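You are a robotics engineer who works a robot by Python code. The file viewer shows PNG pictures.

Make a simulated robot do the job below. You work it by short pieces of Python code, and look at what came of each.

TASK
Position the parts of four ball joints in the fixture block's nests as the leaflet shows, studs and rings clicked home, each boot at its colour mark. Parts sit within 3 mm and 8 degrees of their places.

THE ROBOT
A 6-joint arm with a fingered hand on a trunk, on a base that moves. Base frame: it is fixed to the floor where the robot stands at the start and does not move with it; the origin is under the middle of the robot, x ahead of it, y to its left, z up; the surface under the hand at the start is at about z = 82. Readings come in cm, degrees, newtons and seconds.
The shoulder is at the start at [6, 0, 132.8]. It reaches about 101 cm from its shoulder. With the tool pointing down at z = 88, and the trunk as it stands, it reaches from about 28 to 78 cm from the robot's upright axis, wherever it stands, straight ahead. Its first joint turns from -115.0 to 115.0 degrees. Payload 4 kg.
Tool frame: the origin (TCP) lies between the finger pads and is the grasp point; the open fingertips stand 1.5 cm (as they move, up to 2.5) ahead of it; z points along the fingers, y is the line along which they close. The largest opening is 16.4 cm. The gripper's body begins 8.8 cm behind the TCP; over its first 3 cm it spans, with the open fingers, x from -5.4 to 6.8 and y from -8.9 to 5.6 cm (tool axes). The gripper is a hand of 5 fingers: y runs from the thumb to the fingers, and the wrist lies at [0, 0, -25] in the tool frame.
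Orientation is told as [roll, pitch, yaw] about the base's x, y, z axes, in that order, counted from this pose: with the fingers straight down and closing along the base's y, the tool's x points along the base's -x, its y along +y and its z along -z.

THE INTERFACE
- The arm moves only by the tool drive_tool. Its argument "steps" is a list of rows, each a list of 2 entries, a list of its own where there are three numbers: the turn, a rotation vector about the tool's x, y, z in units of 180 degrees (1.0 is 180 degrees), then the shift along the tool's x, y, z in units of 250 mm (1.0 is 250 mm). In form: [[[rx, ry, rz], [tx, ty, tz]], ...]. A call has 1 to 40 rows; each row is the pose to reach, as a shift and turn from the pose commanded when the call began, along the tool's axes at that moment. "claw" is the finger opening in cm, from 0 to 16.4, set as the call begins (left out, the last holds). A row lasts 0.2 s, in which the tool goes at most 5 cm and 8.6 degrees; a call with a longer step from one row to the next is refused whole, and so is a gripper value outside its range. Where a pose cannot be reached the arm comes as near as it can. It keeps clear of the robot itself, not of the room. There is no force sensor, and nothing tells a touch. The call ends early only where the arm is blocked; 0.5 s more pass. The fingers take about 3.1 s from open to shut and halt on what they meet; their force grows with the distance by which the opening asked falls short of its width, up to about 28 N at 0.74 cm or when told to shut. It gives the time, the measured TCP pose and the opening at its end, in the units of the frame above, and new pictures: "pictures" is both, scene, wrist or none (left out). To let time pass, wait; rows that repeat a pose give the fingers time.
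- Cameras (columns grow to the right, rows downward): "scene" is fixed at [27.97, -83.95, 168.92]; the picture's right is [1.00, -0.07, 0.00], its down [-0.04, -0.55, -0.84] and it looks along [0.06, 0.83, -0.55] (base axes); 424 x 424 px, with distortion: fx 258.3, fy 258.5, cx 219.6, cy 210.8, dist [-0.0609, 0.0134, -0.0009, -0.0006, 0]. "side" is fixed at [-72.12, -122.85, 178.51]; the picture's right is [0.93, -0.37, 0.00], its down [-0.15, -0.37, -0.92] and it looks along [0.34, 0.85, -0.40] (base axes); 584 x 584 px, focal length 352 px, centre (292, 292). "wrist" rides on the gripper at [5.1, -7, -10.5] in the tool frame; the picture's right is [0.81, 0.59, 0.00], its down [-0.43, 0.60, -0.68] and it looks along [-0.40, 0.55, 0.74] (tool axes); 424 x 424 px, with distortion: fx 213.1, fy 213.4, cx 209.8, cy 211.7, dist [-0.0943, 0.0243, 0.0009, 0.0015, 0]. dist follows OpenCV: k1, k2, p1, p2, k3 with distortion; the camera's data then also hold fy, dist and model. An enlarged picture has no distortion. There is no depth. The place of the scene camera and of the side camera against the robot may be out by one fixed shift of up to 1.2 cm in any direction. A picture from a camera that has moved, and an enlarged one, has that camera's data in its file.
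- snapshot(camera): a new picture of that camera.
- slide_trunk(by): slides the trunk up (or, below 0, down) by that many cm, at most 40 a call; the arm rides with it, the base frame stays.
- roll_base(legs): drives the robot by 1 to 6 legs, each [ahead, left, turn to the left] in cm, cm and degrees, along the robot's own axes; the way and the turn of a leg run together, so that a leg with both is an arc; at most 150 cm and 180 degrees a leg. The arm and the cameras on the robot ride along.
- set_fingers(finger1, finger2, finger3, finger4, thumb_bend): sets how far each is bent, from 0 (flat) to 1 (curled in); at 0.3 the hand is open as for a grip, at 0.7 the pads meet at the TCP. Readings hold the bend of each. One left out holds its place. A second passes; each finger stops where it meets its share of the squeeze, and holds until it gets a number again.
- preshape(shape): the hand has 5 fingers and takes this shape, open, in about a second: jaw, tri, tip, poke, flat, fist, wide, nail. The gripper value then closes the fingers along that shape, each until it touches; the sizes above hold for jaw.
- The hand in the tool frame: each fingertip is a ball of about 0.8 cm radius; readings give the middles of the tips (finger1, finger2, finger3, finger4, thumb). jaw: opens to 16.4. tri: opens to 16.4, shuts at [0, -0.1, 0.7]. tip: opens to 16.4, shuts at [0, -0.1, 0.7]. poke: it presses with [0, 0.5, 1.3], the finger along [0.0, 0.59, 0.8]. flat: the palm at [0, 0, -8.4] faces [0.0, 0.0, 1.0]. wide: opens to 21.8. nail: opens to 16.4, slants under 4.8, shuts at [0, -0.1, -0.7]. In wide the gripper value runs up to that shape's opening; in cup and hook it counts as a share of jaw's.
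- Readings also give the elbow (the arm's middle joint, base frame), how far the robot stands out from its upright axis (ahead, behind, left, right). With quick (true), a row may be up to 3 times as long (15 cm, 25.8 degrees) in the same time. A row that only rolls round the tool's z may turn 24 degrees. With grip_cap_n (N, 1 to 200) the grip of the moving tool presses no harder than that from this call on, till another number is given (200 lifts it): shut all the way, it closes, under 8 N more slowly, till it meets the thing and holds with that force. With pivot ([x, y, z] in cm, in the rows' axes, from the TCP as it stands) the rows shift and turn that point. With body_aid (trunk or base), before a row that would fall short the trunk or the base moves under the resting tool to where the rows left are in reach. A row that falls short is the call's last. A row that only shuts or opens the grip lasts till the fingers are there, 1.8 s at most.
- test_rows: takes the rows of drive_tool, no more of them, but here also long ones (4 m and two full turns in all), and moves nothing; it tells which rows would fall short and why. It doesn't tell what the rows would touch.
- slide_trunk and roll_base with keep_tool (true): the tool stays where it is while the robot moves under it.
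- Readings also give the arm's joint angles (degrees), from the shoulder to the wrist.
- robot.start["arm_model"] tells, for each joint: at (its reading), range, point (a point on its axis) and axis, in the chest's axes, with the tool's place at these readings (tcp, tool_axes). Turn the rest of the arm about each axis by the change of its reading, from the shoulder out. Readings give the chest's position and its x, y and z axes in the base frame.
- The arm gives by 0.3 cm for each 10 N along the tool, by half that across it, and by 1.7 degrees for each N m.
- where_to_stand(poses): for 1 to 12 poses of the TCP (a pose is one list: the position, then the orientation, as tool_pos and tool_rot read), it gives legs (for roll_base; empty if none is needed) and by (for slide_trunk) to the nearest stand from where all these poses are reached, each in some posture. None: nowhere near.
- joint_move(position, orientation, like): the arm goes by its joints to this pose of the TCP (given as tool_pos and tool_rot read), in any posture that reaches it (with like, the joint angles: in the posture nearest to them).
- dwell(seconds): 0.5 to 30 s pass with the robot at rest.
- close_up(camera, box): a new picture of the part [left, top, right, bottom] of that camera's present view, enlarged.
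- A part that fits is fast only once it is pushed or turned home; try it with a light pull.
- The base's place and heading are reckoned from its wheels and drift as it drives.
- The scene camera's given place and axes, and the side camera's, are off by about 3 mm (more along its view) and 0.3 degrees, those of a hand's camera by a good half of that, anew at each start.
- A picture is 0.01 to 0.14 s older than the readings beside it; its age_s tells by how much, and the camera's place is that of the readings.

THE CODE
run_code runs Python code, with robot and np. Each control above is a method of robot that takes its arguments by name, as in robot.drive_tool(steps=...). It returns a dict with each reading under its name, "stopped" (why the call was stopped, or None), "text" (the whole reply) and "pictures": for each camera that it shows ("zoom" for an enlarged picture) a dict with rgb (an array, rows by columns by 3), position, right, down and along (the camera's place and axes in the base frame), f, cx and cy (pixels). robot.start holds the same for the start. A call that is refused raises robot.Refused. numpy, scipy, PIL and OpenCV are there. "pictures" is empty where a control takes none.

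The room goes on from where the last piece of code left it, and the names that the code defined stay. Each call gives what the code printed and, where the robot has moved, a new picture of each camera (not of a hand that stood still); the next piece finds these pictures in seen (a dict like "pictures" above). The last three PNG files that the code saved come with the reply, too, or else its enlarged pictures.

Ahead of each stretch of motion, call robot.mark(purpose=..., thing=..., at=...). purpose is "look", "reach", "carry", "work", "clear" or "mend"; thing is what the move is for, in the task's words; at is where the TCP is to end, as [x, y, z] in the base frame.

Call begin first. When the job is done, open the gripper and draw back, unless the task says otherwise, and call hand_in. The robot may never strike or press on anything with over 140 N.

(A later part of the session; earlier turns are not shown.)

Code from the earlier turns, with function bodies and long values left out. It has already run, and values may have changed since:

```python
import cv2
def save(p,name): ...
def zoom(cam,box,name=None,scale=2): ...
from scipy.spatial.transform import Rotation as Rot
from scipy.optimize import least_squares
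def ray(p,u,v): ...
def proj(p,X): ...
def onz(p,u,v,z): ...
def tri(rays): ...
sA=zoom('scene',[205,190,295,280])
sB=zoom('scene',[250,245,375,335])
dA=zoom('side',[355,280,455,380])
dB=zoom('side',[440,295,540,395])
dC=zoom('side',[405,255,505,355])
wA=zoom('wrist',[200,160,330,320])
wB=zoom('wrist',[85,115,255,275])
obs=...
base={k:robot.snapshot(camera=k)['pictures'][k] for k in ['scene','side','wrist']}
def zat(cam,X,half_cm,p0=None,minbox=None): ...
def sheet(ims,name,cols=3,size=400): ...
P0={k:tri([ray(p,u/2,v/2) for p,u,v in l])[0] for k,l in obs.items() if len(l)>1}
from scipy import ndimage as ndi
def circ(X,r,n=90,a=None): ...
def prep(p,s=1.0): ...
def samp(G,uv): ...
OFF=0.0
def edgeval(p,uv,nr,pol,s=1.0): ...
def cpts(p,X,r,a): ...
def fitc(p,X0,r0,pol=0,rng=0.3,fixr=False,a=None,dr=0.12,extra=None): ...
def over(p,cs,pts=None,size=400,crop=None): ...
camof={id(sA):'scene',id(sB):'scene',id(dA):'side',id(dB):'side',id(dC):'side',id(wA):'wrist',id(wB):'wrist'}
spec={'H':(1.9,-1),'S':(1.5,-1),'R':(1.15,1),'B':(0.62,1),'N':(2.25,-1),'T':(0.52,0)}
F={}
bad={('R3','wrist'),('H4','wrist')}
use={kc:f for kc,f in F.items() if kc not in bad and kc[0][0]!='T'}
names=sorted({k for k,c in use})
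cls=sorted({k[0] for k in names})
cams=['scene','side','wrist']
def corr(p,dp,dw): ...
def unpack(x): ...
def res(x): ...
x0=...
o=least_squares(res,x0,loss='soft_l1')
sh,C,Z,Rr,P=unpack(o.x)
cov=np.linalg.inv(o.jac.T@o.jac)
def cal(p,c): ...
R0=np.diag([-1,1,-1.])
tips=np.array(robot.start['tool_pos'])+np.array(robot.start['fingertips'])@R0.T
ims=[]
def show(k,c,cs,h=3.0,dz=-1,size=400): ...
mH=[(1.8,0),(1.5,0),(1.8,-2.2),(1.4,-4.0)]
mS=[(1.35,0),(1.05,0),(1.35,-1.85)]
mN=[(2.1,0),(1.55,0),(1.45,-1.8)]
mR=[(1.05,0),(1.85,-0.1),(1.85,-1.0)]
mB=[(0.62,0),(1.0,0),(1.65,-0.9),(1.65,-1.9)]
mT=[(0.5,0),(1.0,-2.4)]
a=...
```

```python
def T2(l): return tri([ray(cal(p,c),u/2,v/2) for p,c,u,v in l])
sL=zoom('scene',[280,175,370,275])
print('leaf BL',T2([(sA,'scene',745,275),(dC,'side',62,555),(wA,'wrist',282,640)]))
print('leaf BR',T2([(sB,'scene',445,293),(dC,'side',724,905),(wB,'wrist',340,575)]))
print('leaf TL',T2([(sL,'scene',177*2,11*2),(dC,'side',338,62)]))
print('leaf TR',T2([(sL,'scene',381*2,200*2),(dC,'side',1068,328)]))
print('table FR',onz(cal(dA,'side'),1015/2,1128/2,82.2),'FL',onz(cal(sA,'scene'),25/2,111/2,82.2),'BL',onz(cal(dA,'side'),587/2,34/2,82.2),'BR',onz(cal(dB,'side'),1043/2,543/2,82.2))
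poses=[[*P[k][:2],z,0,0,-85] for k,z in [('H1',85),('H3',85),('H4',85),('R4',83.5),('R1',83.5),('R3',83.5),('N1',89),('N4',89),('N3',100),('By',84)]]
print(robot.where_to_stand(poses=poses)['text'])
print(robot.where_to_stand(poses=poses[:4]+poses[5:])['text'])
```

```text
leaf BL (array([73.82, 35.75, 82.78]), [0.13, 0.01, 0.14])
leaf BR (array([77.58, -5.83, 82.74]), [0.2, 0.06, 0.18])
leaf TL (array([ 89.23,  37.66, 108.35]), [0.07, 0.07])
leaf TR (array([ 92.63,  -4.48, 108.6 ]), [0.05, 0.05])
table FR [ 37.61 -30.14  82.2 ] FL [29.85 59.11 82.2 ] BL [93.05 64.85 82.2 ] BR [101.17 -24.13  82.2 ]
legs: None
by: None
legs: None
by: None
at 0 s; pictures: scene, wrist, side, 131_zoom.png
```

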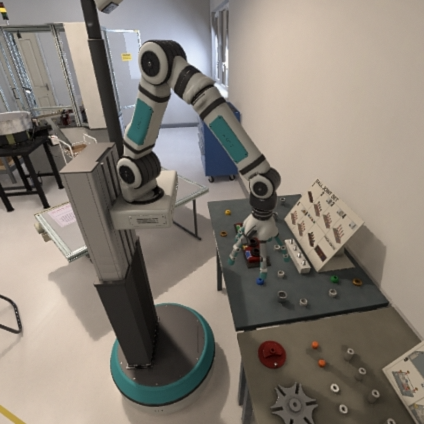

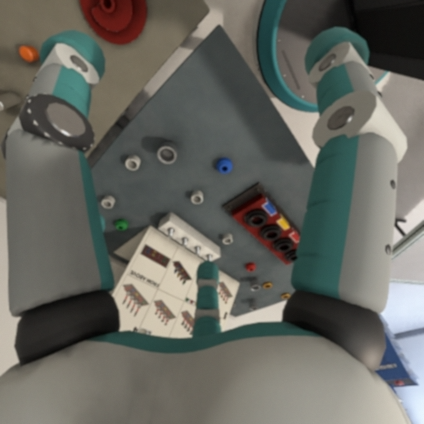

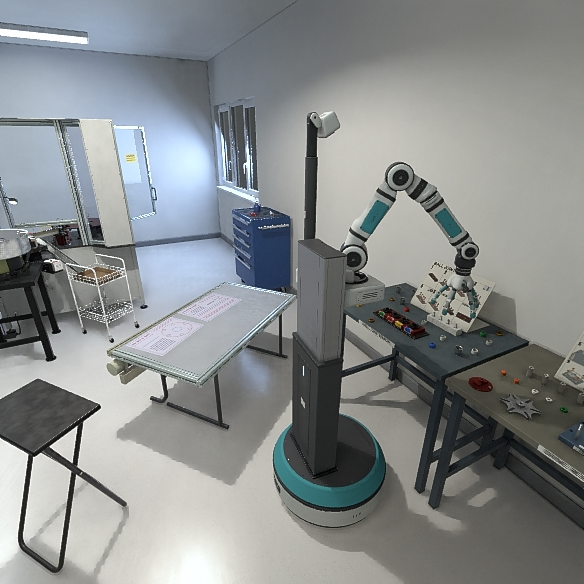

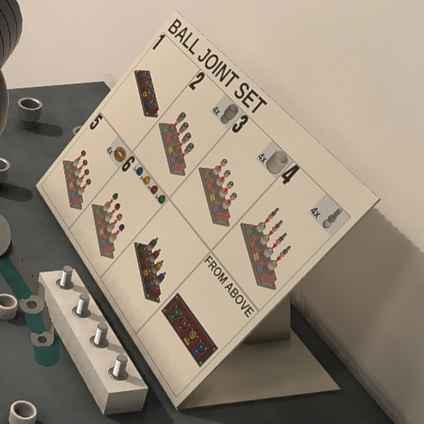

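```python
def Rtool(yaw,roll=0,pitch=0): return Rot.from_euler('xyz',[roll,pitch,yaw],degrees=True).as_matrix()@R0
cmd=dict(p=np.array([44.4,-23.3,112.56]),R=Rtool(0))
def row(p,R,c=None):
    c=c or cmd
    return [(Rot.from_matrix(c['R'].T@R).as_rotvec()/np.pi).tolist(),(c['R'].T@(np.asarray(p,float)-c['p'])/25).tolist()]
def tst(b,k,z,yaw):
    t=np.array([P[k][0]-b[0],P[k][1]-b[1],z])
    r=robot.test_rows(steps=[row([50,0,100],Rtool(-85)),row(t+[0,0,10],Rtool(yaw)),row(t,Rtool(yaw))])
    return r
r=tst((19,3),'R4',83.7,-85); print(r)
for b in [(19,3),(19,5),(18,3)]:
    print(b)
    for k,z,yaw in [('H3',86,-85),('H4',86,-175),('R4',83.7,-85),('R1',83.7,-85),('N1',89,-85),('N1',102,-85),('N2',102,-85),('R3',83.7,-85)]:
        print(k,round(np.hypot(P[k][0]-b[0],P[k][1]-b[1]),1),tst(b,k,z,yaw)['text'].replace('\n',' | ')[:260])
```

```text
{'stopped': None, 'text': 'every row is in reach\nfingertips at the last pose, as now bent (base frame): [[70.2, -8.0, 83.0], [80.5, -10.3, 83.0], [81.5, -20.9, 83.0], [71.7, -25.0, 83.0], [64.8, -17.0, 83.0]]', 'every row is in reach': '', 'fingertips at the last pose, as now bent (base frame)': [[70.2, -8.0, 83.0], [80.5, -10.3, 83.0], [81.5, -20.9, 83.0], [71.7, -25.0, 83.0], [64.8, -17.0, 83.0]], 'pictures': {}}
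(19, 3)
H3 76.1 every row is in reach | fingertips at the last pose, as now bent (base frame): [[54.3, 57.5, 85.3], [64.6, 55.2, 85.3], [65.6, 44.6, 85.3], [55.8, 40.5, 85.3], [48.9, 48.5, 85.3]]
H4 75.6 every row is in reach | fingertips at the last pose, as now bent (base frame): [[71.9, 44.2, 85.3], [69.5, 33.9, 85.3], [59.0, 32.9, 85.3], [54.9, 42.7, 85.3], [62.8, 49.6, 85.3]]
R4 75.6 every row is in reach | fingertips at the last pose, as now bent (base frame): [[70.2, -8.0, 83.0], [80.5, -10.3, 83.0], [81.5, -20.9, 83.0], [71.7, -25.0, 83.0], [64.8, -17.0, 83.0]]
R1 28.5 would fall short: row 2, 3 (row 2: joint 3 at its end (1 is at the shoulder); short by 13.2 cm and 0.0 degrees; the last pose is in reach with the trunk moved by 5.0 cm; with body_aid the robot looks for a place from which the rows are in reach) | fingertips a
N1 32.7 would fall short: row 2 (row 2: joint 3 at its end (1 is at the shoulder); short by 1.8 cm and 0.0 degrees; another posture of the arm reaches the last pose; with body_aid the robot looks for a place from which the rows are in reach) | fingertips at the last p
N1 32.7 would fall short: row 2, 3 (row 2: joint 3 at its end (1 is at the shoulder); short by 3.4 cm and 0.0 degrees; the last pose is in reach with the trunk moved by 10.0 cm; with body_aid the robot looks for a place from which the rows are in reach) | fingertips a
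N2 33.5 would fall short: row 2, 3 (row 2: joint 3 at its end (1 is at the shoulder); short by 3.0 cm and 0.0 degrees; the last pose is in reach with the trunk moved by 5.0 cm; with body_aid the robot looks for a place from which the rows are in reach) | fingertips at
R3 70.5 every row is in reach | fingertips at the last pose, as now bent (base frame): [[41.4, 62.4, 83.0], [51.7, 60.1, 83.0], [52.7, 49.5, 83.0], [42.9, 45.4, 83.0], [36.0, 53.4, 83.0]]
(19, 5)
H3 74.8 every row is in reach | fingertips at the last pose, as now bent (base frame): [[54.3, 55.5, 85.3], [64.6, 53.2, 85.3], [65.6, 42.6, 85.3], [55.8, 38.5, 85.3], [48.9, 46.5, 85.3]]
H4 74.6 every row is in reach | fingertips at the last pose, as now bent (base frame): [[71.9, 42.2, 85.3], [69.5, 31.9, 85.3], [59.0, 30.9, 85.3], [54.9, 40.7, 85.3], [62.8, 47.6, 85.3]]
R4 76.1 every row is in reach | fingertips at the last pose, as now bent (base frame): [[70.2, -10.0, 83.0], [80.5, -12.3, 83.0], [81.5, -22.9, 83.0], [71.7, -27.0, 83.0], [64.8, -19.0, 83.0]]
R1 27.0 would fall short: row 2, 3 (row 2: joint 3 at its end (1 is at the shoulder); short by 14.0 cm and 0.0 degrees; the last pose is in reach with the trunk moved by 10.0 cm; with body_aid the robot looks for a place from which the rows are in reach) | fingertips 
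N1 32.6 would fall short: row 2 (row 2: joint 3 at its end (1 is at the shoulder); short by 1.9 cm and 0.0 degrees; another posture of the arm reaches the last pose; with body_aid the robot looks for a place from which the rows are in reach) | fingertips at the last p
N1 32.6 would fall short: row 2, 3 (row 2: joint 3 at its end (1 is at the shoulder); short by 3.7 cm and 0.0 degrees; the last pose is in reach with the trunk moved by 10.0 cm; with body_aid the robot looks for a place from which the rows are in reach) | fingertips a
N2 32.9 would fall short: row 2, 3 (row 2: joint 3 at its end (1 is at the shoulder); short by 3.6 cm and 0.0 degrees; the last pose is in reach with the trunk moved by 10.0 cm; with body_aid the robot looks for a place from which the rows are in reach) | fingertips a
R3 68.9 every row is in reach | fingertips at the last pose, as now bent (base frame): [[41.4, 60.4, 83.0], [51.7, 58.1, 83.0], [52.7, 47.5, 83.0], [42.9, 43.4, 83.0], [36.0, 51.4, 83.0]]
(18, 3)
H3 76.8 every row is in reach | fingertips at the last pose, as now bent (base frame): [[55.3, 57.5, 85.3], [65.6, 55.2, 85.3], [66.6, 44.6, 85.3], [56.8, 40.5, 85.3], [49.9, 48.5, 85.3]]
H4 76.5 every row is in reach | fingertips at the last pose, as now bent (base frame): [[72.9, 44.2, 85.3], [70.5, 33.9, 85.3], [60.0, 32.9, 85.3], [55.9, 42.7, 85.3], [63.8, 49.6, 85.3]]
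R4 76.6 every row is in reach | fingertips at the last pose, as now bent (base frame): [[71.2, -8.0, 83.0], [81.5, -10.3, 83.0], [82.5, -20.9, 83.0], [72.7, -25.0, 83.0], [65.8, -17.0, 83.0]]
R1 29.1 would fall short: row 2, 3 (row 2: joint 3 at its end (1 is at the shoulder); short by 10.7 cm and 0.0 degrees; the last pose is in reach with the trunk moved by 5.0 cm; with body_aid the robot looks for a place from which the rows are in reach) | fingertips a
N1 33.7 would fall short: row 2 (row 2: joint 3 at its end (1 is at the shoulder); short by 0.8 cm and 0.0 degrees; another posture of the arm reaches the last pose; with body_aid the robot looks for a place from which the rows are in reach) | fingertips at the last p
N1 33.7 would fall short: row 2, 3 (row 2: joint 3 at its end (1 is at the shoulder); short by 2.2 cm and 0.0 degrees; the last pose is in reach with the trunk moved by 5.0 cm; with body_aid the robot looks for a place from which the rows are in reach) | fingertips at
N2 34.4 would fall short: row 2, 3 (row 2: joint 3 at its end (1 is at the shoulder); short by 1.3 cm and 0.0 degrees; the last pose is in reach with the trunk moved by 5.0 cm; with body_aid the robot looks for a place from which the rows are in reach) | fingertips at
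R3 71.1 every row is in reach | fingertips at the last pose, as now bent (base frame): [[42.4, 62.4, 83.0], [52.7, 60.1, 83.0], [53.7, 49.5, 83.0], [43.9, 45.4, 83.0], [37.0, 53.4, 83.0]]
at 0 s; pictures: scene, wrist, side
```

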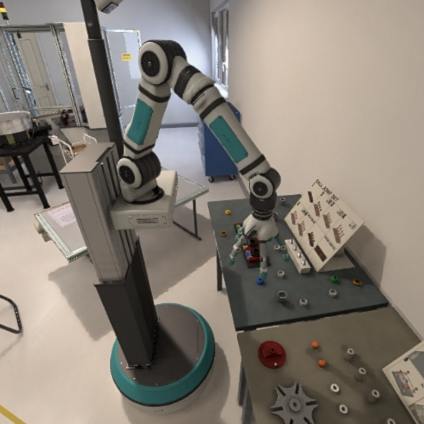

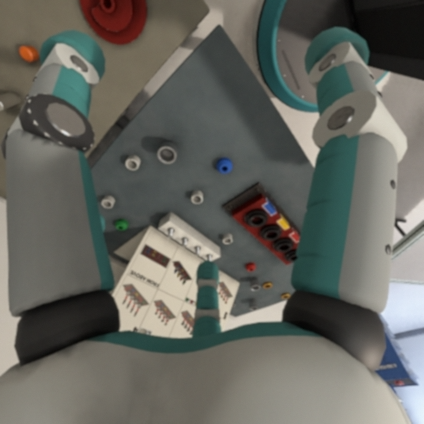

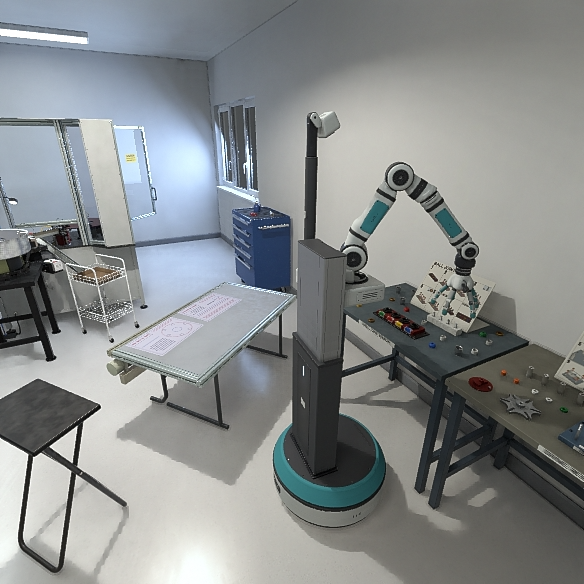

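```python
for b in [(12.6,15)]:
    for k,z,yaw in [('H1',85,-85),('H3',85,-85),('H4',85,-175),('S2',83.7,-85),('R1',83.7,-85),('N1',89,-85),('N3',100,-85),('R3',83.7,-85)]:
        print(k,tst(b,k,z,yaw)['text'].replace('\n',' | ')[:100])
ims=[]
for c,box in [('scene',[20,150,260,390]),('side',[170,270,470,570])]:
    q=cal(zoom(c,box),c); ims.append(over(q,[([12.6,15,0],30.8),([12.6,15,25],30.8),([17.5,2,0],30.8)],size=600))
sheet(ims,'a.png',2,600)
print(tri([ray(cal(base['scene'],'scene'),208,189),ray(cal(base['side'],'side'),296,297)]))
print(onz(cal(base['side'],'side'),228,426,0),onz(cal(base['side'],'side'),288,358,0),onz(cal(base['side'],'side'),420,492,0),onz(cal(base['scene'],'scene'),219,289,0))
```

```text
H1 every row is in reach | fingertips at the last pose, as now bent (base frame): [[41.0, -26.3, 84.3],
H3 every row is in reach | fingertips at the last pose, as now bent (base frame): [[60.7, 45.5, 84.3], 
H4 every row is in reach | fingertips at the last pose, as now bent (base frame): [[78.3, 32.2, 84.3], 
S2 every row is in reach | fingertips at the last pose, as now bent (base frame): [[63.0, -25.1, 83.0],
R1 would fall short: row 2, 3 (row 2: joint 3 at its end (1 is at the shoulder); short by 8.2 cm and 0.
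N1 every row is in reach | fingertips at the last pose, as now bent (base frame): [[35.4, -0.8, 88.3], 
N3 every row is in reach | fingertips at the last pose, as now bent (base frame): [[34.1, 13.1, 99.3], 
R3 every row is in reach | fingertips at the last pose, as now bent (base frame): [[47.8, 50.4, 83.0], 
(array([ 31.14, 121.68,  57.4 ]), [0.19, 0.19])
[-43.41  60.62   0.  ] [ 23.3  119.95   0.  ] [ 44.1  -26.41   0.  ] [36.76 56.48  0.  ]
at 0 s; pictures: scene, wrist, side, a.png
```

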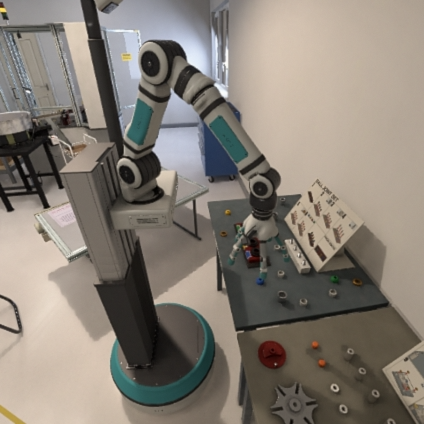

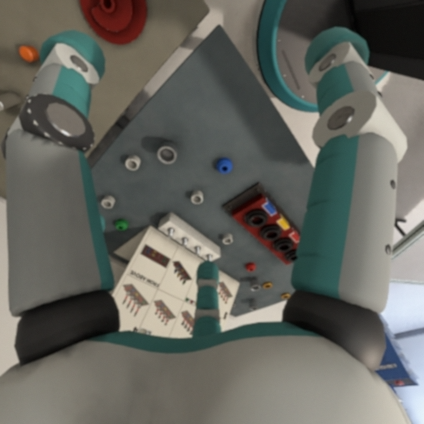

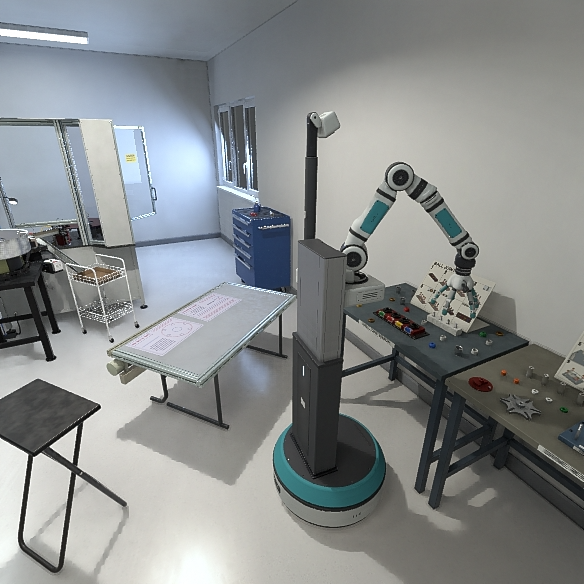

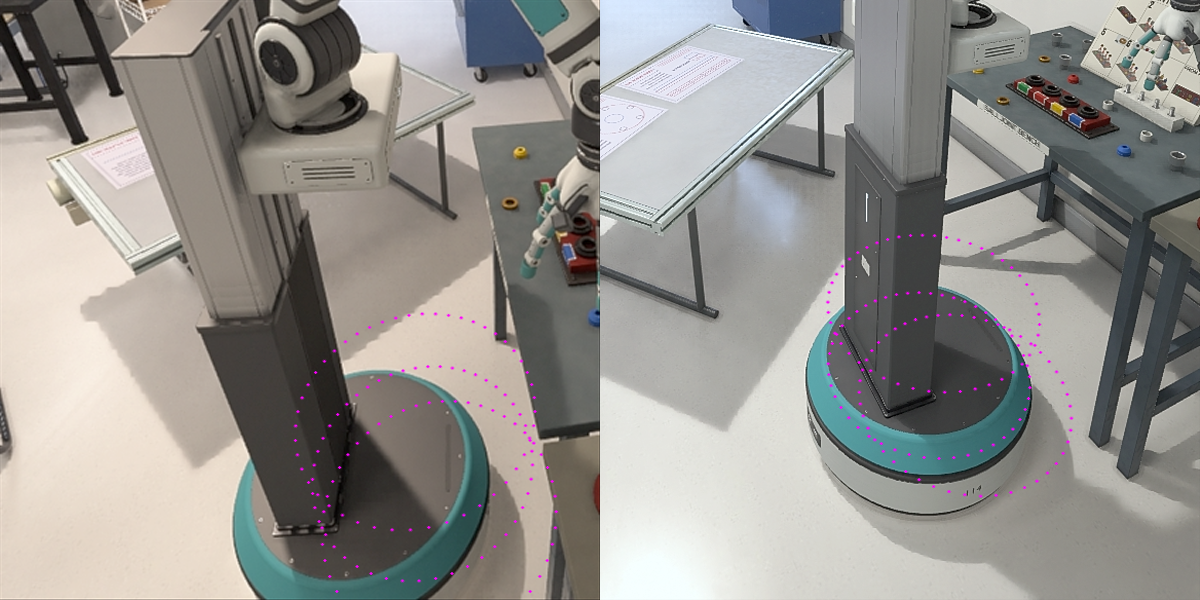

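```python
robot.mark(purpose='reach',thing='housing',at=[57.2,-19.5,86.0])
r=robot.roll_base(legs=[[12.6,15,0]]); print(r['text'])
r=robot.preshape(shape='tri'); print(r['text']); last=r
```

```text
t: 2.0
tool_pos: [57.7, -7.68, 112.46]
tool_rot: [0.0, 0.2, 0.0]
width: 16.4
shape: jaw
bend: [0.3, 0.3, 0.3, 0.3, 0.3]
fingertips: [[8.49, -2.79, 0.71], [5.33, 7.29, 0.67], [-5.33, 7.33, 0.68], [-8.52, -2.8, 0.71], [-0.03, -9.0, 0.74]]
joint angles: [31.3, 18.6, 0.0, 119.4, -0.1, 42.1, -121.2]
elbow: [32.22, 7.85, 165.07]
trunk travel left (down, up): [-85.6, 13.4]
robot x, y, heading: [12.86, 15.32, -0.4]
stands out: [54.1, 32.1, 30.8, 33.2]
chest position: [13.43, 15.56, 132.77]
chest axes: [[1.0, 0.0002, -0.0013], [-0.0002, 1.0, -0.0003], [0.0013, 0.0003, 1.0]]
t: 2.9
tool_pos: [57.67, -7.7, 112.37]
tool_rot: [0.0, 0.2, 0.0]
width: 16.4
shape: tri
bend: [0.05, 0.3, 0.3, 0.07, 0.2]
fingertips: [[11.1, -3.56, -0.83], [5.33, 7.29, 0.67], [-5.33, 7.33, 0.68], [-11.03, -3.6, -0.83], [-0.03, -9.0, 0.74]]
joint angles: [31.3, 18.5, 0.0, 119.5, -0.1, 42.0, -121.3]
elbow: [32.22, 7.85, 165.07]
trunk travel left (down, up): [-85.6, 13.4]
robot x, y, heading: [12.86, 15.33, -0.4]
stands out: [56.8, 32.1, 30.8, 33.2]
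chest position: [13.39, 15.52, 132.77]
chest axes: [[1.0, 0.0001, -0.001], [-0.0001, 1.0, 0.0], [0.001, 0.0, 1.0]]
at 3 s; pictures: scene, wrist, side
```

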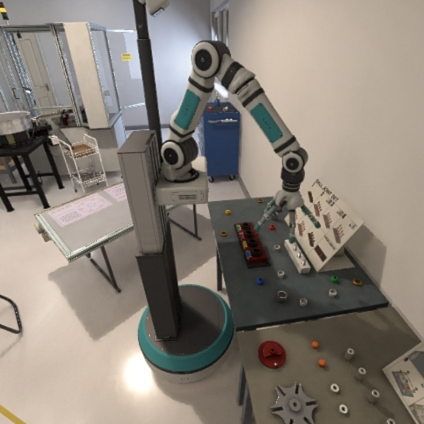

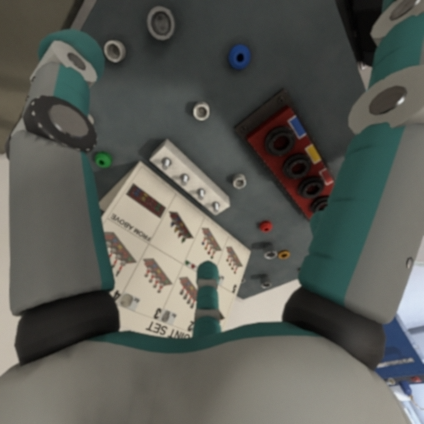

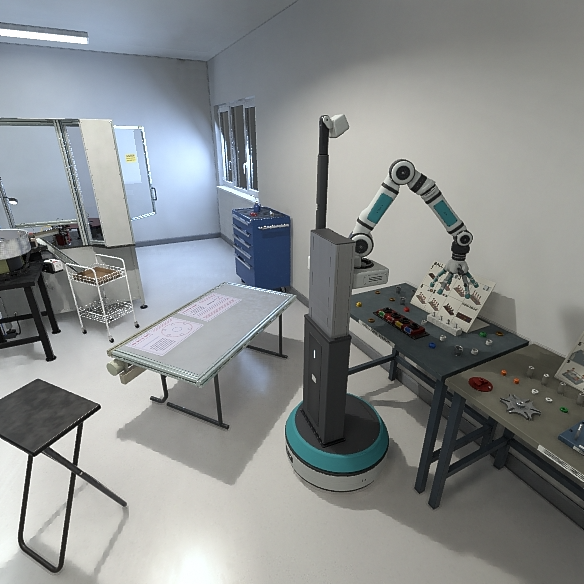

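```python
spec={'H':(1.8,-1),'S':(1.04,1),'R':(1.05,1),'B':(0.62,1),'N':(2.1,-1),'T':(0.5,0)}
slim=lambda p:{k:v for k,v in p.items() if k!='rgb' and not k.startswith('_g')}
OBS=[]   # key, cam, stop, picture geometry, centre px, radius px, sigma
def addobs(k,c,stop,p,f,sg=0.7):
    OBS.append(dict(k=k,c=c,s=stop,p=slim(p),uv=proj(p,f['X']),rp=p['f']*f['r']/((f['X']-p['position'])@p['along']),sg=sg))
for (k,c),f in F.items():
    if (k,c) in bad: continue
    if k[0]=='S':
        f2=fitc(f['p'],f['X'],1.05,1,rng=0.15); print(k,c,round(f2['r'],3),f2['n']); addobs(k,c,0,f['p'],f2,1.0)
    elif k[0]=='T':
        if f['r']<0.56: addobs(k,c,0,f['p'],f,1.5)
    else: addobs(k,c,0,f['p'],f)
STOP={0:0}  # stop -> stand
stand=1
E=dict(sh=sh.copy(),scene=np.r_[C['scene']],side=np.r_[C['side']],he=np.zeros(6),st1=np.zeros(3))
for k in P: E['p'+k]=P[k][:2].copy()
for c in spec: E['c'+c]=np.array([np.mean([P[k][2] for k in P if k[0]==c]),spec[c][0]])
def camR(p): return np.stack([p['right'],p['down'],p['along']],1)
def stT(E,n):
    if n==0: return np.eye(3),np.zeros(3)
    t=E['st%d'%n]; R=Rot.from_euler('z',t[2],degrees=True).as_matrix(); c=np.array([55,15,0.])
    return R,c-R@c+[t[0],t[1],0]       # world = R@reading+t
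def calp(p,c,stop=None,E_=None,st=None):
    e=E_ or E; q=dict(p)
    if c!='wrist': return corr(p,e[c][:3]+e['sh'],e[c][3:])
    R=camR(p); pos=p['position']+R@e['he'][:3]; R=R@Rot.from_rotvec(np.radians(e['he'][3:])).as_matrix()
    n=e.get('n%s'%stop)
    if n is not None: pos=pos+n[:3]; R=Rot.from_rotvec(np.radians(n[3:])).as_matrix()@R
    A,t=stT(e,STOP.get(stop,stand) if st is None else st); R=A@R
    q['position']=A@pos+t; q['right'],q['down'],q['along']=R.T
    return q
def pos(k,e=None):
    e=e or E; return np.r_[e['p'+k],e['c'+k[0]][0]]
def solve():
    for o in OBS:
        if o['c']=='wrist': E.setdefault('n%s'%o['s'],np.zeros(6))
    keys=list(E); idx={}; j=0
    for k in keys: idx[k]=slice(j,j+len(E[k])); j+=len(E[k])
    x=np.concatenate([E[k] for k in keys]); x00=x.copy()
    sig=np.full(j,30.)
    for k in keys:
        if k=='sh': sig[idx[k]]=0.6
        elif k in('scene','side'): sig[idx[k]]=0.3
        elif k=='he': sig[idx[k]]=0.17
        elif k[0]=='n': sig[idx[k]]=[.06,.06,.06,.06,.06,.06]
        elif k[:2]=='st': sig[idx[k]]=0.6
        else: continue
        x00[idx[k]]=0
    def ro(o,e):
        q=calp(o['p'],o['c'],o['s'],e); X=pos(o['k'],e)
        return np.r_[proj(q,X)-o['uv'],q['f']*e['c'+o['k'][0]][1]/((X-q['position'])@q['along'])-o['rp']]/o['sg']
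    for it in range(3):
        e={k:x[idx[k]].copy() for k in keys}; Hh=np.diag(1/sig**2); g=(x-x00)/sig**2
        for o in OBS:
            dep=['p'+o['k'],'c'+o['k'][0]]+(['he','n%s'%o['s']]+(['st%d'%STOP[o['s']]] if STOP[o['s']] else []) if o['c']=='wrist' else ['sh',o['c']])
            r0=ro(o,e); J=[];I=[]
            for d in dep:
                for i in range(len(e[d])):
                    e[d][i]+=1e-4; J.append((ro(o,e)-r0)/1e-4); e[d][i]-=1e-4; I.append(idx[d].start+i)
            J=np.array(J); w=1/np.sqrt(1+r0**2/2) if it else 1/np.sqrt(1+r0**2/50); Hh[np.ix_(I,I)]+=(J*w)@J.T; g[I]+=(J*w)@r0
        x=x-np.linalg.solve(Hh,g)
    for k in keys: E[k]=x[idx[k]].copy()
    for o in OBS: o['res']=ro(o,E)
    return
def look(keys,rng=0.3,name='a.png',half=2.8,minn=40,size=240):
    global stop
    p0=robot.snapshot(camera='wrist')['pictures']['wrist']; ims=[]
    OBS[:]=[o for o in OBS if not(o['c']=='wrist' and o['s']==stop and o['k'] in keys)]
    STOP[stop]=stand; q0=calp(p0,'wrist',stop)
    for k in keys:
        X=pos(k); uv=proj(q0,X)
        if min(uv)<8 or max(uv)>416 or (X-q0['position'])@q0['along']<1: print(k,'out of view'); continue
        z=zat('wrist',X,half,q0); q=calp(z,'wrist',stop); r0,pol=E['c'+k[0]][1],spec[k[0]][1]
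        f=fitc(q,X,r0,pol,rng=rng,dr=0.04)
        ok=f['n']>=minn and abs(f['r']-r0)<0.07
        print(k,'d',f['X'][:2]-X[:2],'r %.3f n %d'%(f['r'],f['n']),'' if ok else 'REJ')
        if ok: OBS.append(dict(k=k,c='wrist',s=stop,p=slim(z),uv=proj(q,f['X']),rp=q['f']*f['r']/((f['X']-q['position'])@q['along']),sg=(1.5 if k[0]=='T' else 0.8)*(1 if f['n']>65 else 2)))
        im=over(q,[(f['X'],f['r'])],size=size,crop=(X,half)); cv2.putText(im,k+('' if ok else ' REJ'),(2,14),0,.5,(255,255,0)); ims.append(im)
    if ims and name: sheet(ims,name,min(5,len(ims)),size)
solve(); stop=1
look(['H1','H2','H3','S1','S3','S4','Bb','Bg','Br','R2','N1','N2','N3','T1','T2','T3','T4'],rng=0.9)
solve()
for k in E:
    if k[0]!='p': print(k,E[k])
print([(o['k'],o['c'],o['s'],o['res']) for o in OBS if abs(o['res']).max()>2.5])
print(last['tool_pos'],slim(robot.snapshot(camera='wrist')['pictures']['wrist']))
```

```text
S1 scene 1.035 77
S1 side 1.087 61
S1 wrist 1.054 75
S2 scene 1.031 81
S2 side 0.982 61
S2 wrist 1.046 76
S3 scene 1.045 71
S3 side 1.026 54
S3 wrist 1.068 77
S4 scene 1.054 68
S4 side 1.048 61
S4 wrist 1.076 77
H1 d [0.37 0.42] r 1.798 n 65 
H2 d [0.36 0.38] r 1.798 n 90 
H3 d [0.34 0.33] r 1.796 n 90 
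S1 d [0.37 0.42] r 1.032 n 71 
S3 d [0.38 0.43] r 1.030 n 82 
S4 d [0.37 0.4 ] r 1.028 n 79 
Bb d [0.39 0.37] r 0.585 n 52 
Bg d [0.35 0.41] r 0.630 n 90 
Br d [0.37 0.4 ] r 0.622 n 90 
R2 d [0.36 0.37] r 1.056 n 90 
N1 d [0.37 0.43] r 2.102 n 85 
N2 d [0.38 0.42] r 2.096 n 82 
N3 d [0.38 0.41] r 2.096 n 66 
T1 d [-0.82  0.14] r 0.507 n 24 REJ
T2 d [-0.76 -0.08] r 0.386 n 41 REJ
T3 d [-0.84 -0.95] r 0.489 n 35 REJ
T4 d [0.35 0.41] r 0.492 n 81 
sh [ 0.5  -0.08  0.2 ]
scene [ 0.04  0.19 -0.02 -0.05  0.12  0.22]
side [ 0.08 -0.21  0.07 -0.06 -0.16 -0.2 ]
he [ 0.04 -0.02 -0.   -0.13 -0.09  0.17]
st1 [-0.38 -0.42 -0.01]
cH [86.22  1.8 ]
cS [84.05  1.03]
cR [83.18  1.05]
cB [84.13  0.62]
cN [86.8  2.1]
cT [88.02  0.49]
n0 [-0.    0.01 -0.    0.    0.02 -0.02]
n1 [-0.   -0.    0.    0.01 -0.02  0.  ]
[]
[57.67, -7.7, 112.37] {'position': array([ 52.74, -14.72, 123.03]), 'right': array([-0.81,  0.59,  0.  ]), 'down': array([0.43, 0.6 , 0.67]), 'along': array([ 0.4 ,  0.55, -0.74]), 'f': 213.1, 'cx': 209.8, 'cy': 211.7, 'fy': 213.4, 'dist': array([-0.09,  0.02,  0.  ,  0.  ,  0.  ]), 'model': 'radial', 'age_s': 0.02}
at 3 s; pictures: a.png
```

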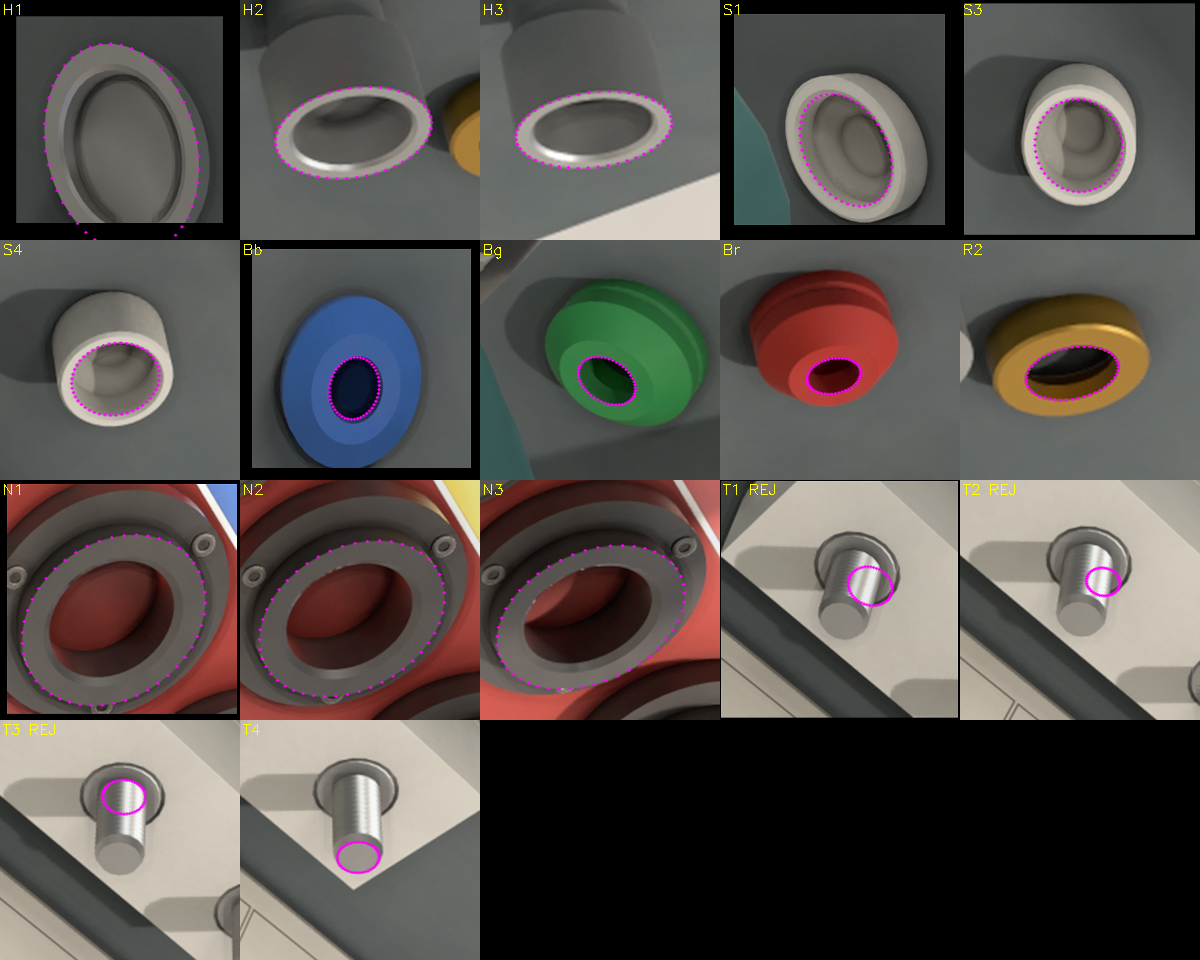

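```python
az=np.radians(-54); tl=np.radians(42.5)
_al=np.array([-np.cos(az)*np.sin(tl),-np.sin(az)*np.sin(tl),np.cos(tl)]); _ri=np.array([-np.sin(az),np.cos(az),0]); Rct=np.stack([_ri,np.cross(_al,_ri),_al],1)
tct=np.array([5.05,-6.97,-10.5])
def hand(p=None):
    p=p or robot.snapshot(camera='wrist')['pictures']['wrist']
    U,_,V=np.linalg.svd(camR(p)@Rct.T); R=U@V
    return p['position']-R@tct,R
def eul(R): return Rot.from_matrix(R@R0.T).as_euler('xyz',degrees=True)
def rd(X):
    A,t=stT(E,stand); return A.T@(np.asarray(X,float)-t)
def wd(X):
    A,t=stT(E,stand); return A@np.asarray(X,float)+t
hp,hR=hand(); print(hp,eul(hR))
cmd=dict(p=hp.copy(),R=Rtool(0)); cy=0.0
LOG=[]
def plan(pts,yaw=None,v=4.2,blend=3.0,acc=1.4,vend=None,yspan=(0,1),tilt=None):
    """smooth rows through pts (reading frame); corners rounded, speed eased"""
    Pn=[cmd['p']]+[np.asarray(q,float) for q in pts]; dense=[Pn[0]]
    for i in range(1,len(Pn)-1):
        a,b,c=Pn[i-1],Pn[i],Pn[i+1]; la,lc=np.linalg.norm(b-a),np.linalg.norm(c-b)
        ra=min(blend,la*(0.5 if i>1 else 0.6)); rc=min(blend,lc*(0.5 if i<len(Pn)-2 else 0.6))
        s=b+(a-b)/la*ra; e=b+(c-b)/lc*rc
        for t in np.linspace(0,1,12): dense.append((1-t)**2*s+2*t*(1-t)*b+t*t*e)
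    dense.append(Pn[-1]); dense=np.array(dense)
    S=np.r_[0,np.cumsum(np.linalg.norm(np.diff(dense,axis=0),axis=1))]; L=max(S[-1],1e-6)
    y1=cy if yaw is None else yaw; dy=y1-cy
    vm=v
    if abs(dy)>0.5: vm=min(v,8.0*L*(yspan[1]-yspan[0])/abs(dy))
    s=np.linspace(0,L,400); a_=min(acc,max(vm/2,0.05))
    vs=np.minimum.reduce([np.full(400,vm),np.sqrt(2*a_*s+0.02*a_),np.sqrt(2*a_*(L-s)+0.02*a_)])
    t=np.r_[0,np.cumsum(np.diff(s)/((vs[1:]+vs[:-1])/2))]; n=max(1,int(np.ceil(t[-1])))
    si=np.interp(np.arange(1,n+1)*t[-1]/n,t,s)
    out=[]
    for q in si:
        f=np.clip((q/L-yspan[0])/(yspan[1]-yspan[0]),0,1)
        out.append((np.array([np.interp(q,S,dense[:,j]) for j in range(3)]),cy+dy*f))
    return out
TILT=np.zeros(2)
def run(path,claw=None,cap=None,test=True,quiet=False):
    global cy,stop,last
    rows=[row(p,Rtool(y,*TILT)) for p,y in path]
    if test and len(rows)>1:
        t=robot.test_rows(steps=rows)['text']
        if not t.startswith('every row'): raise Exception(t)
    kw={}
    if claw is not None: kw['claw']=claw
    if cap is not None: kw['grip_cap_n']=cap
    r=robot.drive_tool(steps=rows,**kw); last=r; stop+=1
    cmd['p']=np.array(path[-1][0],float); cy=path[-1][1]; cmd['R']=Rtool(cy,*TILT)
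    hp,hR=hand(); LOG.append((cmd['p'].copy(),cy,hp,hR,np.array(r['tool_pos']),r['tool_rot']))
    if not quiet: print('t',r['t'],'n',len(rows),'cmd',cmd['p'],'err',hp-cmd['p'],'rot',eul(hR),'read',np.array(r['tool_pos'])-hp,'w',r['width'],'STOP %s'%r['stopped'] if r['stopped'] else '')
    return r
def go(pts,yaw=None,claw=None,cap=None,**k): return run(plan(pts,yaw,**k),claw,cap)
def grip(w,cap=None,n=1): return run([(cmd['p'],cy)]*n,w,cap,test=False)
X=rd(pos('H1'))
robot.mark(purpose='reach',thing='housing',at=[X[0],X[1],86.5])
r=go([[X[0],X[1],97],[X[0],X[1],91]],-85,claw=6.0,blend=5); print(r['text'])
```

```text
[ 57.77  -7.75 112.52] [0.01 0.12 0.01]
t 6.6 n 13 cmd [ 57.64 -19.07  91.  ] err [-0.16 -0.02  0.08] rot [  0.17   0.09 -85.04] read [-0.17 -0.03 -0.02] w 6.18 
t: 6.6
tool_pos: [57.32, -19.12, 91.06]
tool_rot: [0.1, 0.2, -85.2]
width: 6.18
shape: tri
bend: [0.02, 0.55, 0.55, 0.0, 0.55]
fingertips: [[10.97, -3.5, -0.77], [2.35, 3.11, 0.53], [-2.17, 3.07, 0.63], [-11.31, -3.65, -1.13], [-0.04, -3.8, 0.64]]
joint angles: [42.4, 52.8, 0.0, 101.7, 0.3, 25.6, -47.6]
elbow: [41.68, -5.25, 151.22]
joints allow a turn about the tool's z of: [220.0, -120.0]
trunk travel left (down, up): [-85.6, 13.4]
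robot x, y, heading: [12.86, 15.33, -0.4]
stands out: [51.2, 32.1, 30.8, 47.5]
chest position: [13.4, 15.31, 132.76]
chest axes: [[1.0, 0.0001, -0.0013], [-0.0001, 1.0, 0.0007], [0.0013, -0.0007, 1.0]]
at 7 s; pictures: scene, wrist, side
```

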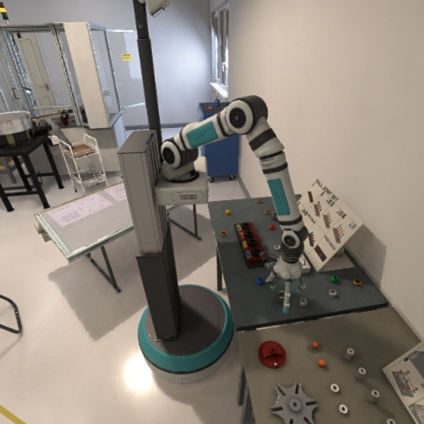

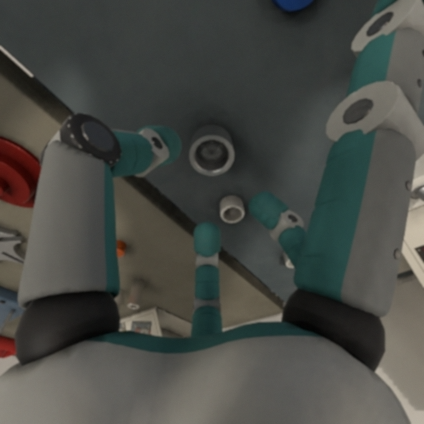

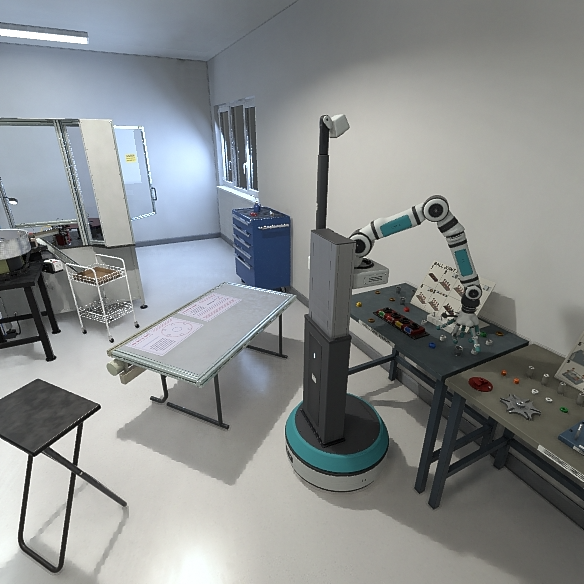

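```python
look(['H1','S1'],rng=0.5); solve()
def rep():
    print({k:E[k] for k in E if k[0] not in 'pn'}); print('n',E.get('n%d'%stop),[(o['k'],o['c'],o['s'],o['res']) for o in OBS if abs(o['res']).max()>2.5])
rep(); print(rd(pos('H1')))
def ext(X=None,h=7,name='b.png',size=600,wr=False):
    X=wd(cmd['p']) if X is None else X
    ims=[zat(c,X,h) for c in ['scene','side']]
    if wr:
        p0=robot.snapshot(camera='wrist')['pictures']['wrist']; ims.append(zat('wrist',rd(X),min(h,4.5),p0)); size=500
    sheet(ims,name,len(ims),size); return ims
ext(h=12)
```

```text
H1 d [-0.44  0.35] r 1.788 n 90 
S1 d [-0.48  0.36] r 1.024 n 79 
{'sh': array([0.38, 0.02, 0.26]), 'scene': array([ 0.13,  0.27, -0.04, -0.02,  0.13,  0.22]), 'side': array([-0.03, -0.26,  0.11, -0.05, -0.15, -0.18]), 'he': array([ 0.22,  0.15,  0.17, -0.14, -0.06,  0.19]), 'st1': array([-0.32, -0.41, -0.01]), 'cH': array([86.12,  1.8 ]), 'cS': array([83.94,  1.03]), 'cR': array([83.07,  1.06]), 'cB': array([84.03,  0.62]), 'cN': array([86.7 ,  2.11]), 'cT': array([87.92,  0.49])}
n [ 0.02 -0.02  0.02 -0.01 -0.01  0.  ] []
[ 57.61 -18.73  86.12]
at 7 s; pictures: a.png, b.png
```

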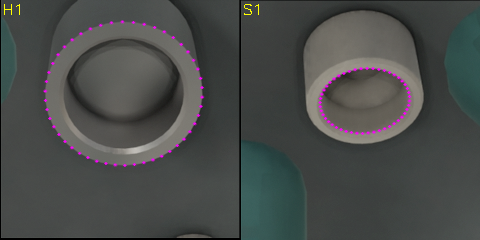

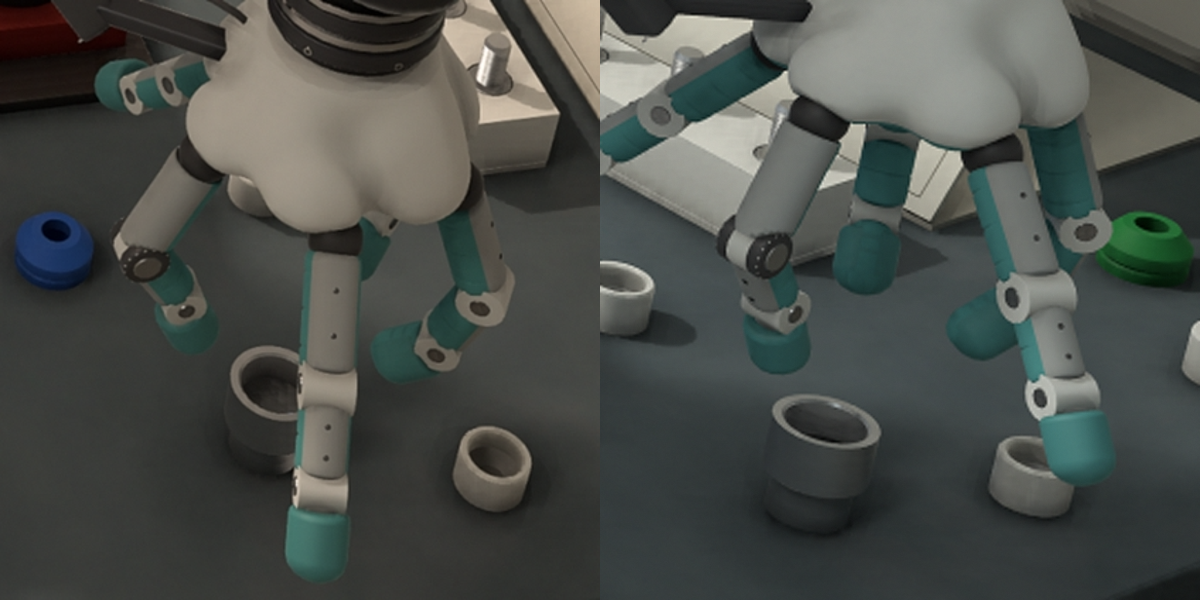

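```python
def err(): return LOG[-1][2]-LOG[-1][0]
X=rd(pos('H1')); tgt=X+[0,0,-0.95+0.62]-err()
go([tgt+[0,0,2.5],tgt],v=2.5)
robot.mark(purpose='reach',thing='housing',at=tgt.tolist())
r=grip(0,cap=12); print(r['fingertips'],r['bend'])
def held(c,Xt,rng=0.4,half=3.0,pol=None,r0=None,fixr=False,a=None):
    """fit the held part's rim; Xt is its guessed place in the tool frame; returns tool-frame place"""
    p0=robot.snapshot(camera='wrist')['pictures']['wrist']; hp,hR=hand(p0); q0=calp(p0,'wrist',None,st=0)
    X=hp+hR@np.asarray(Xt,float); z=zat('wrist',X,half,q0); q=calp(z,'wrist',None,st=0)
    r0=r0 or E['c'+c][1]
    f=fitc(q,X,r0,spec[c][1] if pol is None else pol,rng=rng,dr=0.05,fixr=fixr,a=a)
    Xs=q['position']+(f['X']-q['position'])*r0/f['r']
    print('held',c,'at z guess',hR.T@(f['X']-hp),'by size',hR.T@(Xs-hp),'r %.3f n %d rms %.2f'%(f['r'],f['n'],f['rms']))
    f['tool']=hR.T@(f['X']-hp); f['size']=hR.T@(Xs-hp); f['q']=q; f['im']=over(q,[(f['X'],f['r'])],size=500,crop=(X,half))
    return f
hp,hR=hand(); f=held('H',hR.T@(X-hp)); print(hR.T@(X-hp))
ims=ext(h=5,name='b.png'); sheet([f['im']]+ims,'b.png',3,500)
```

```text
t 7.8 n 4 cmd [ 57.76 -18.71  85.7 ] err [ 0.   -0.13  0.14] rot [  0.06   0.1  -85.13] read [-0.22  0.04 -0.17] w 6.18 
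t 9.7 n 1 cmd [ 57.76 -18.71  85.7 ] err [ 0.04 -0.09  0.19] rot [  0.08   0.07 -85.11] read [-0.23  0.02 -0.17] w 3.55 
[[10.97, -3.5, -0.77], [1.39, 1.95, 0.61], [-1.36, 1.74, 0.61], [-11.31, -3.65, -1.13], [0.0, -2.82, 0.6]] [0.02, 0.62, 0.63, 0.0, 0.6]
held H at z guess [ 0.02 -0.21 -0.22] by size [ 0.1  -0.3  -0.37] r 1.830 n 89 rms 0.24
[ 0.09 -0.19 -0.22]
at 10 s; pictures: scene, wrist, side, b.png
```

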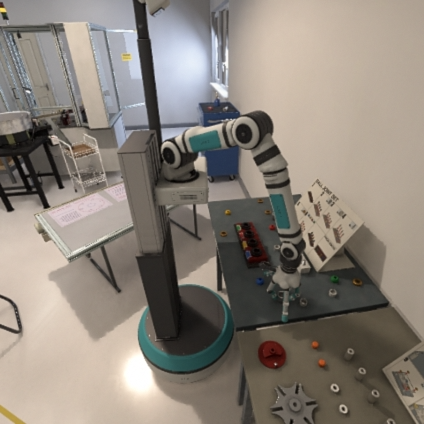

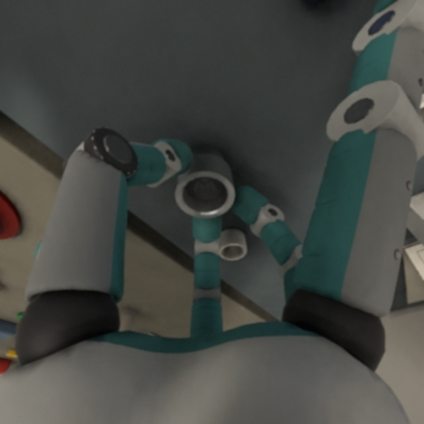

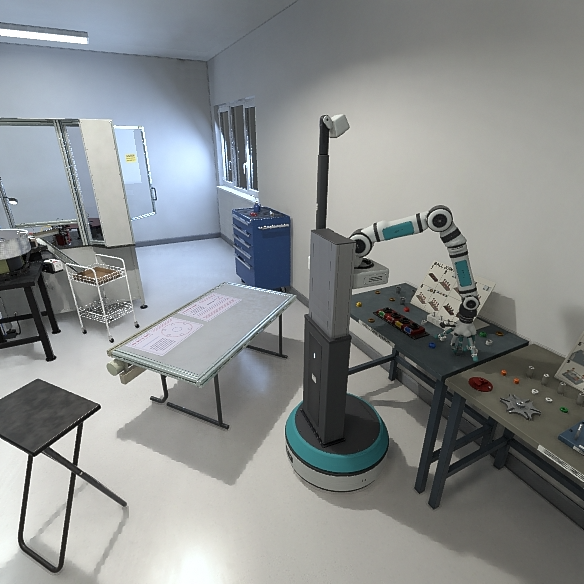

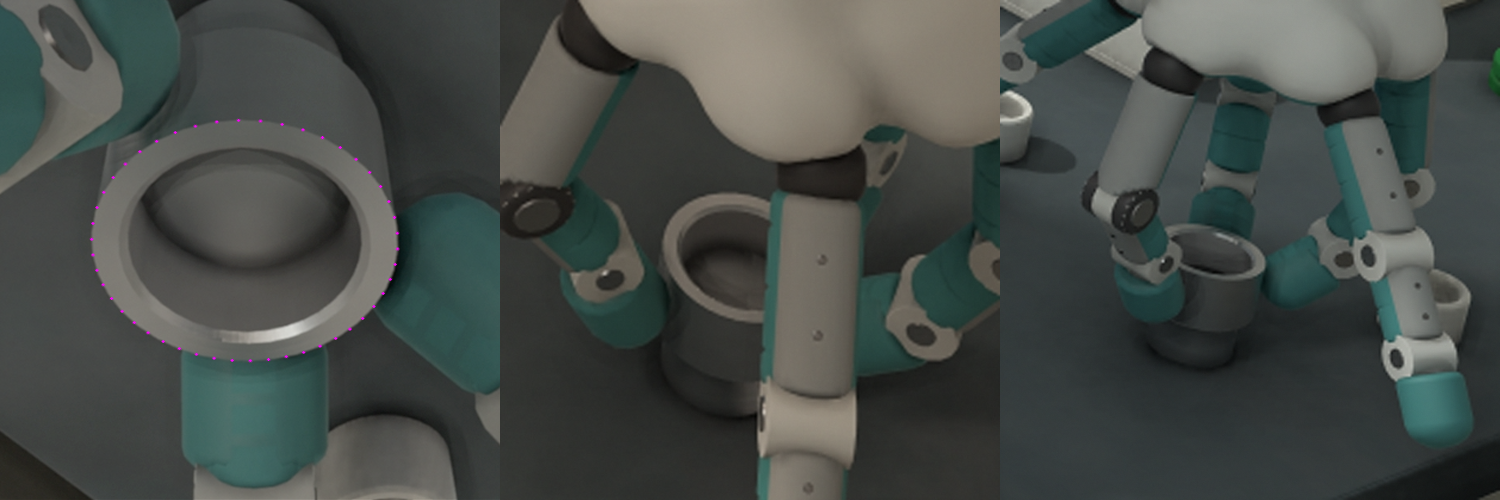

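```python
print([(o['k'],o['s'],o['rp'],o['res']) for o in OBS if o['s']==2])
Xh=f['size'].copy()
def over_t(k,z,Xt,yaw=-85):
    X=rd(pos(k)); o=Rtool(yaw)@np.array([Xt[0],Xt[1],0]); return np.array([X[0]-o[0],X[1]-o[1],z])
t=over_t('N1',91.6,Xh)
robot.mark(purpose='carry',thing='housing',at=over_t('N1',88.7,Xh).tolist())
p=cmd['p'].copy()
go([[p[0],p[1],94],[t[0],t[1],94.5],t])
f=held('H',Xh)
look(['N1','N2'],rng=0.3,minn=30)
ims=ext(pos('N1')+[0,0,2],h=5); sheet([f['im']]+ims,'b.png',3,500)
```

```text
[('H1', 2, np.float64(139.27967307131587), array([-0.04,  0.08,  0.1 ])), ('S1', 2, np.float64(78.83711573447148), array([0.03, 0.02, 0.  ]))]
t 13.0 n 12 cmd [52.25  6.75 91.6 ] err [ 0.02  0.04 -0.  ] rot [  0.23  -0.   -85.05] read [-0.19 -0.05  0.03] w 3.36 
held H at z guess [ 0.07 -0.26 -0.37] by size [ 0.08 -0.28 -0.41] r 1.810 n 82 rms 0.20
N1 d [ 0.06 -0.04] r 2.105 n 43 
N2 d [ 0.06 -0.02] r 2.107 n 86
at 13 s; pictures: scene, wrist, side, a.png, b.png
```

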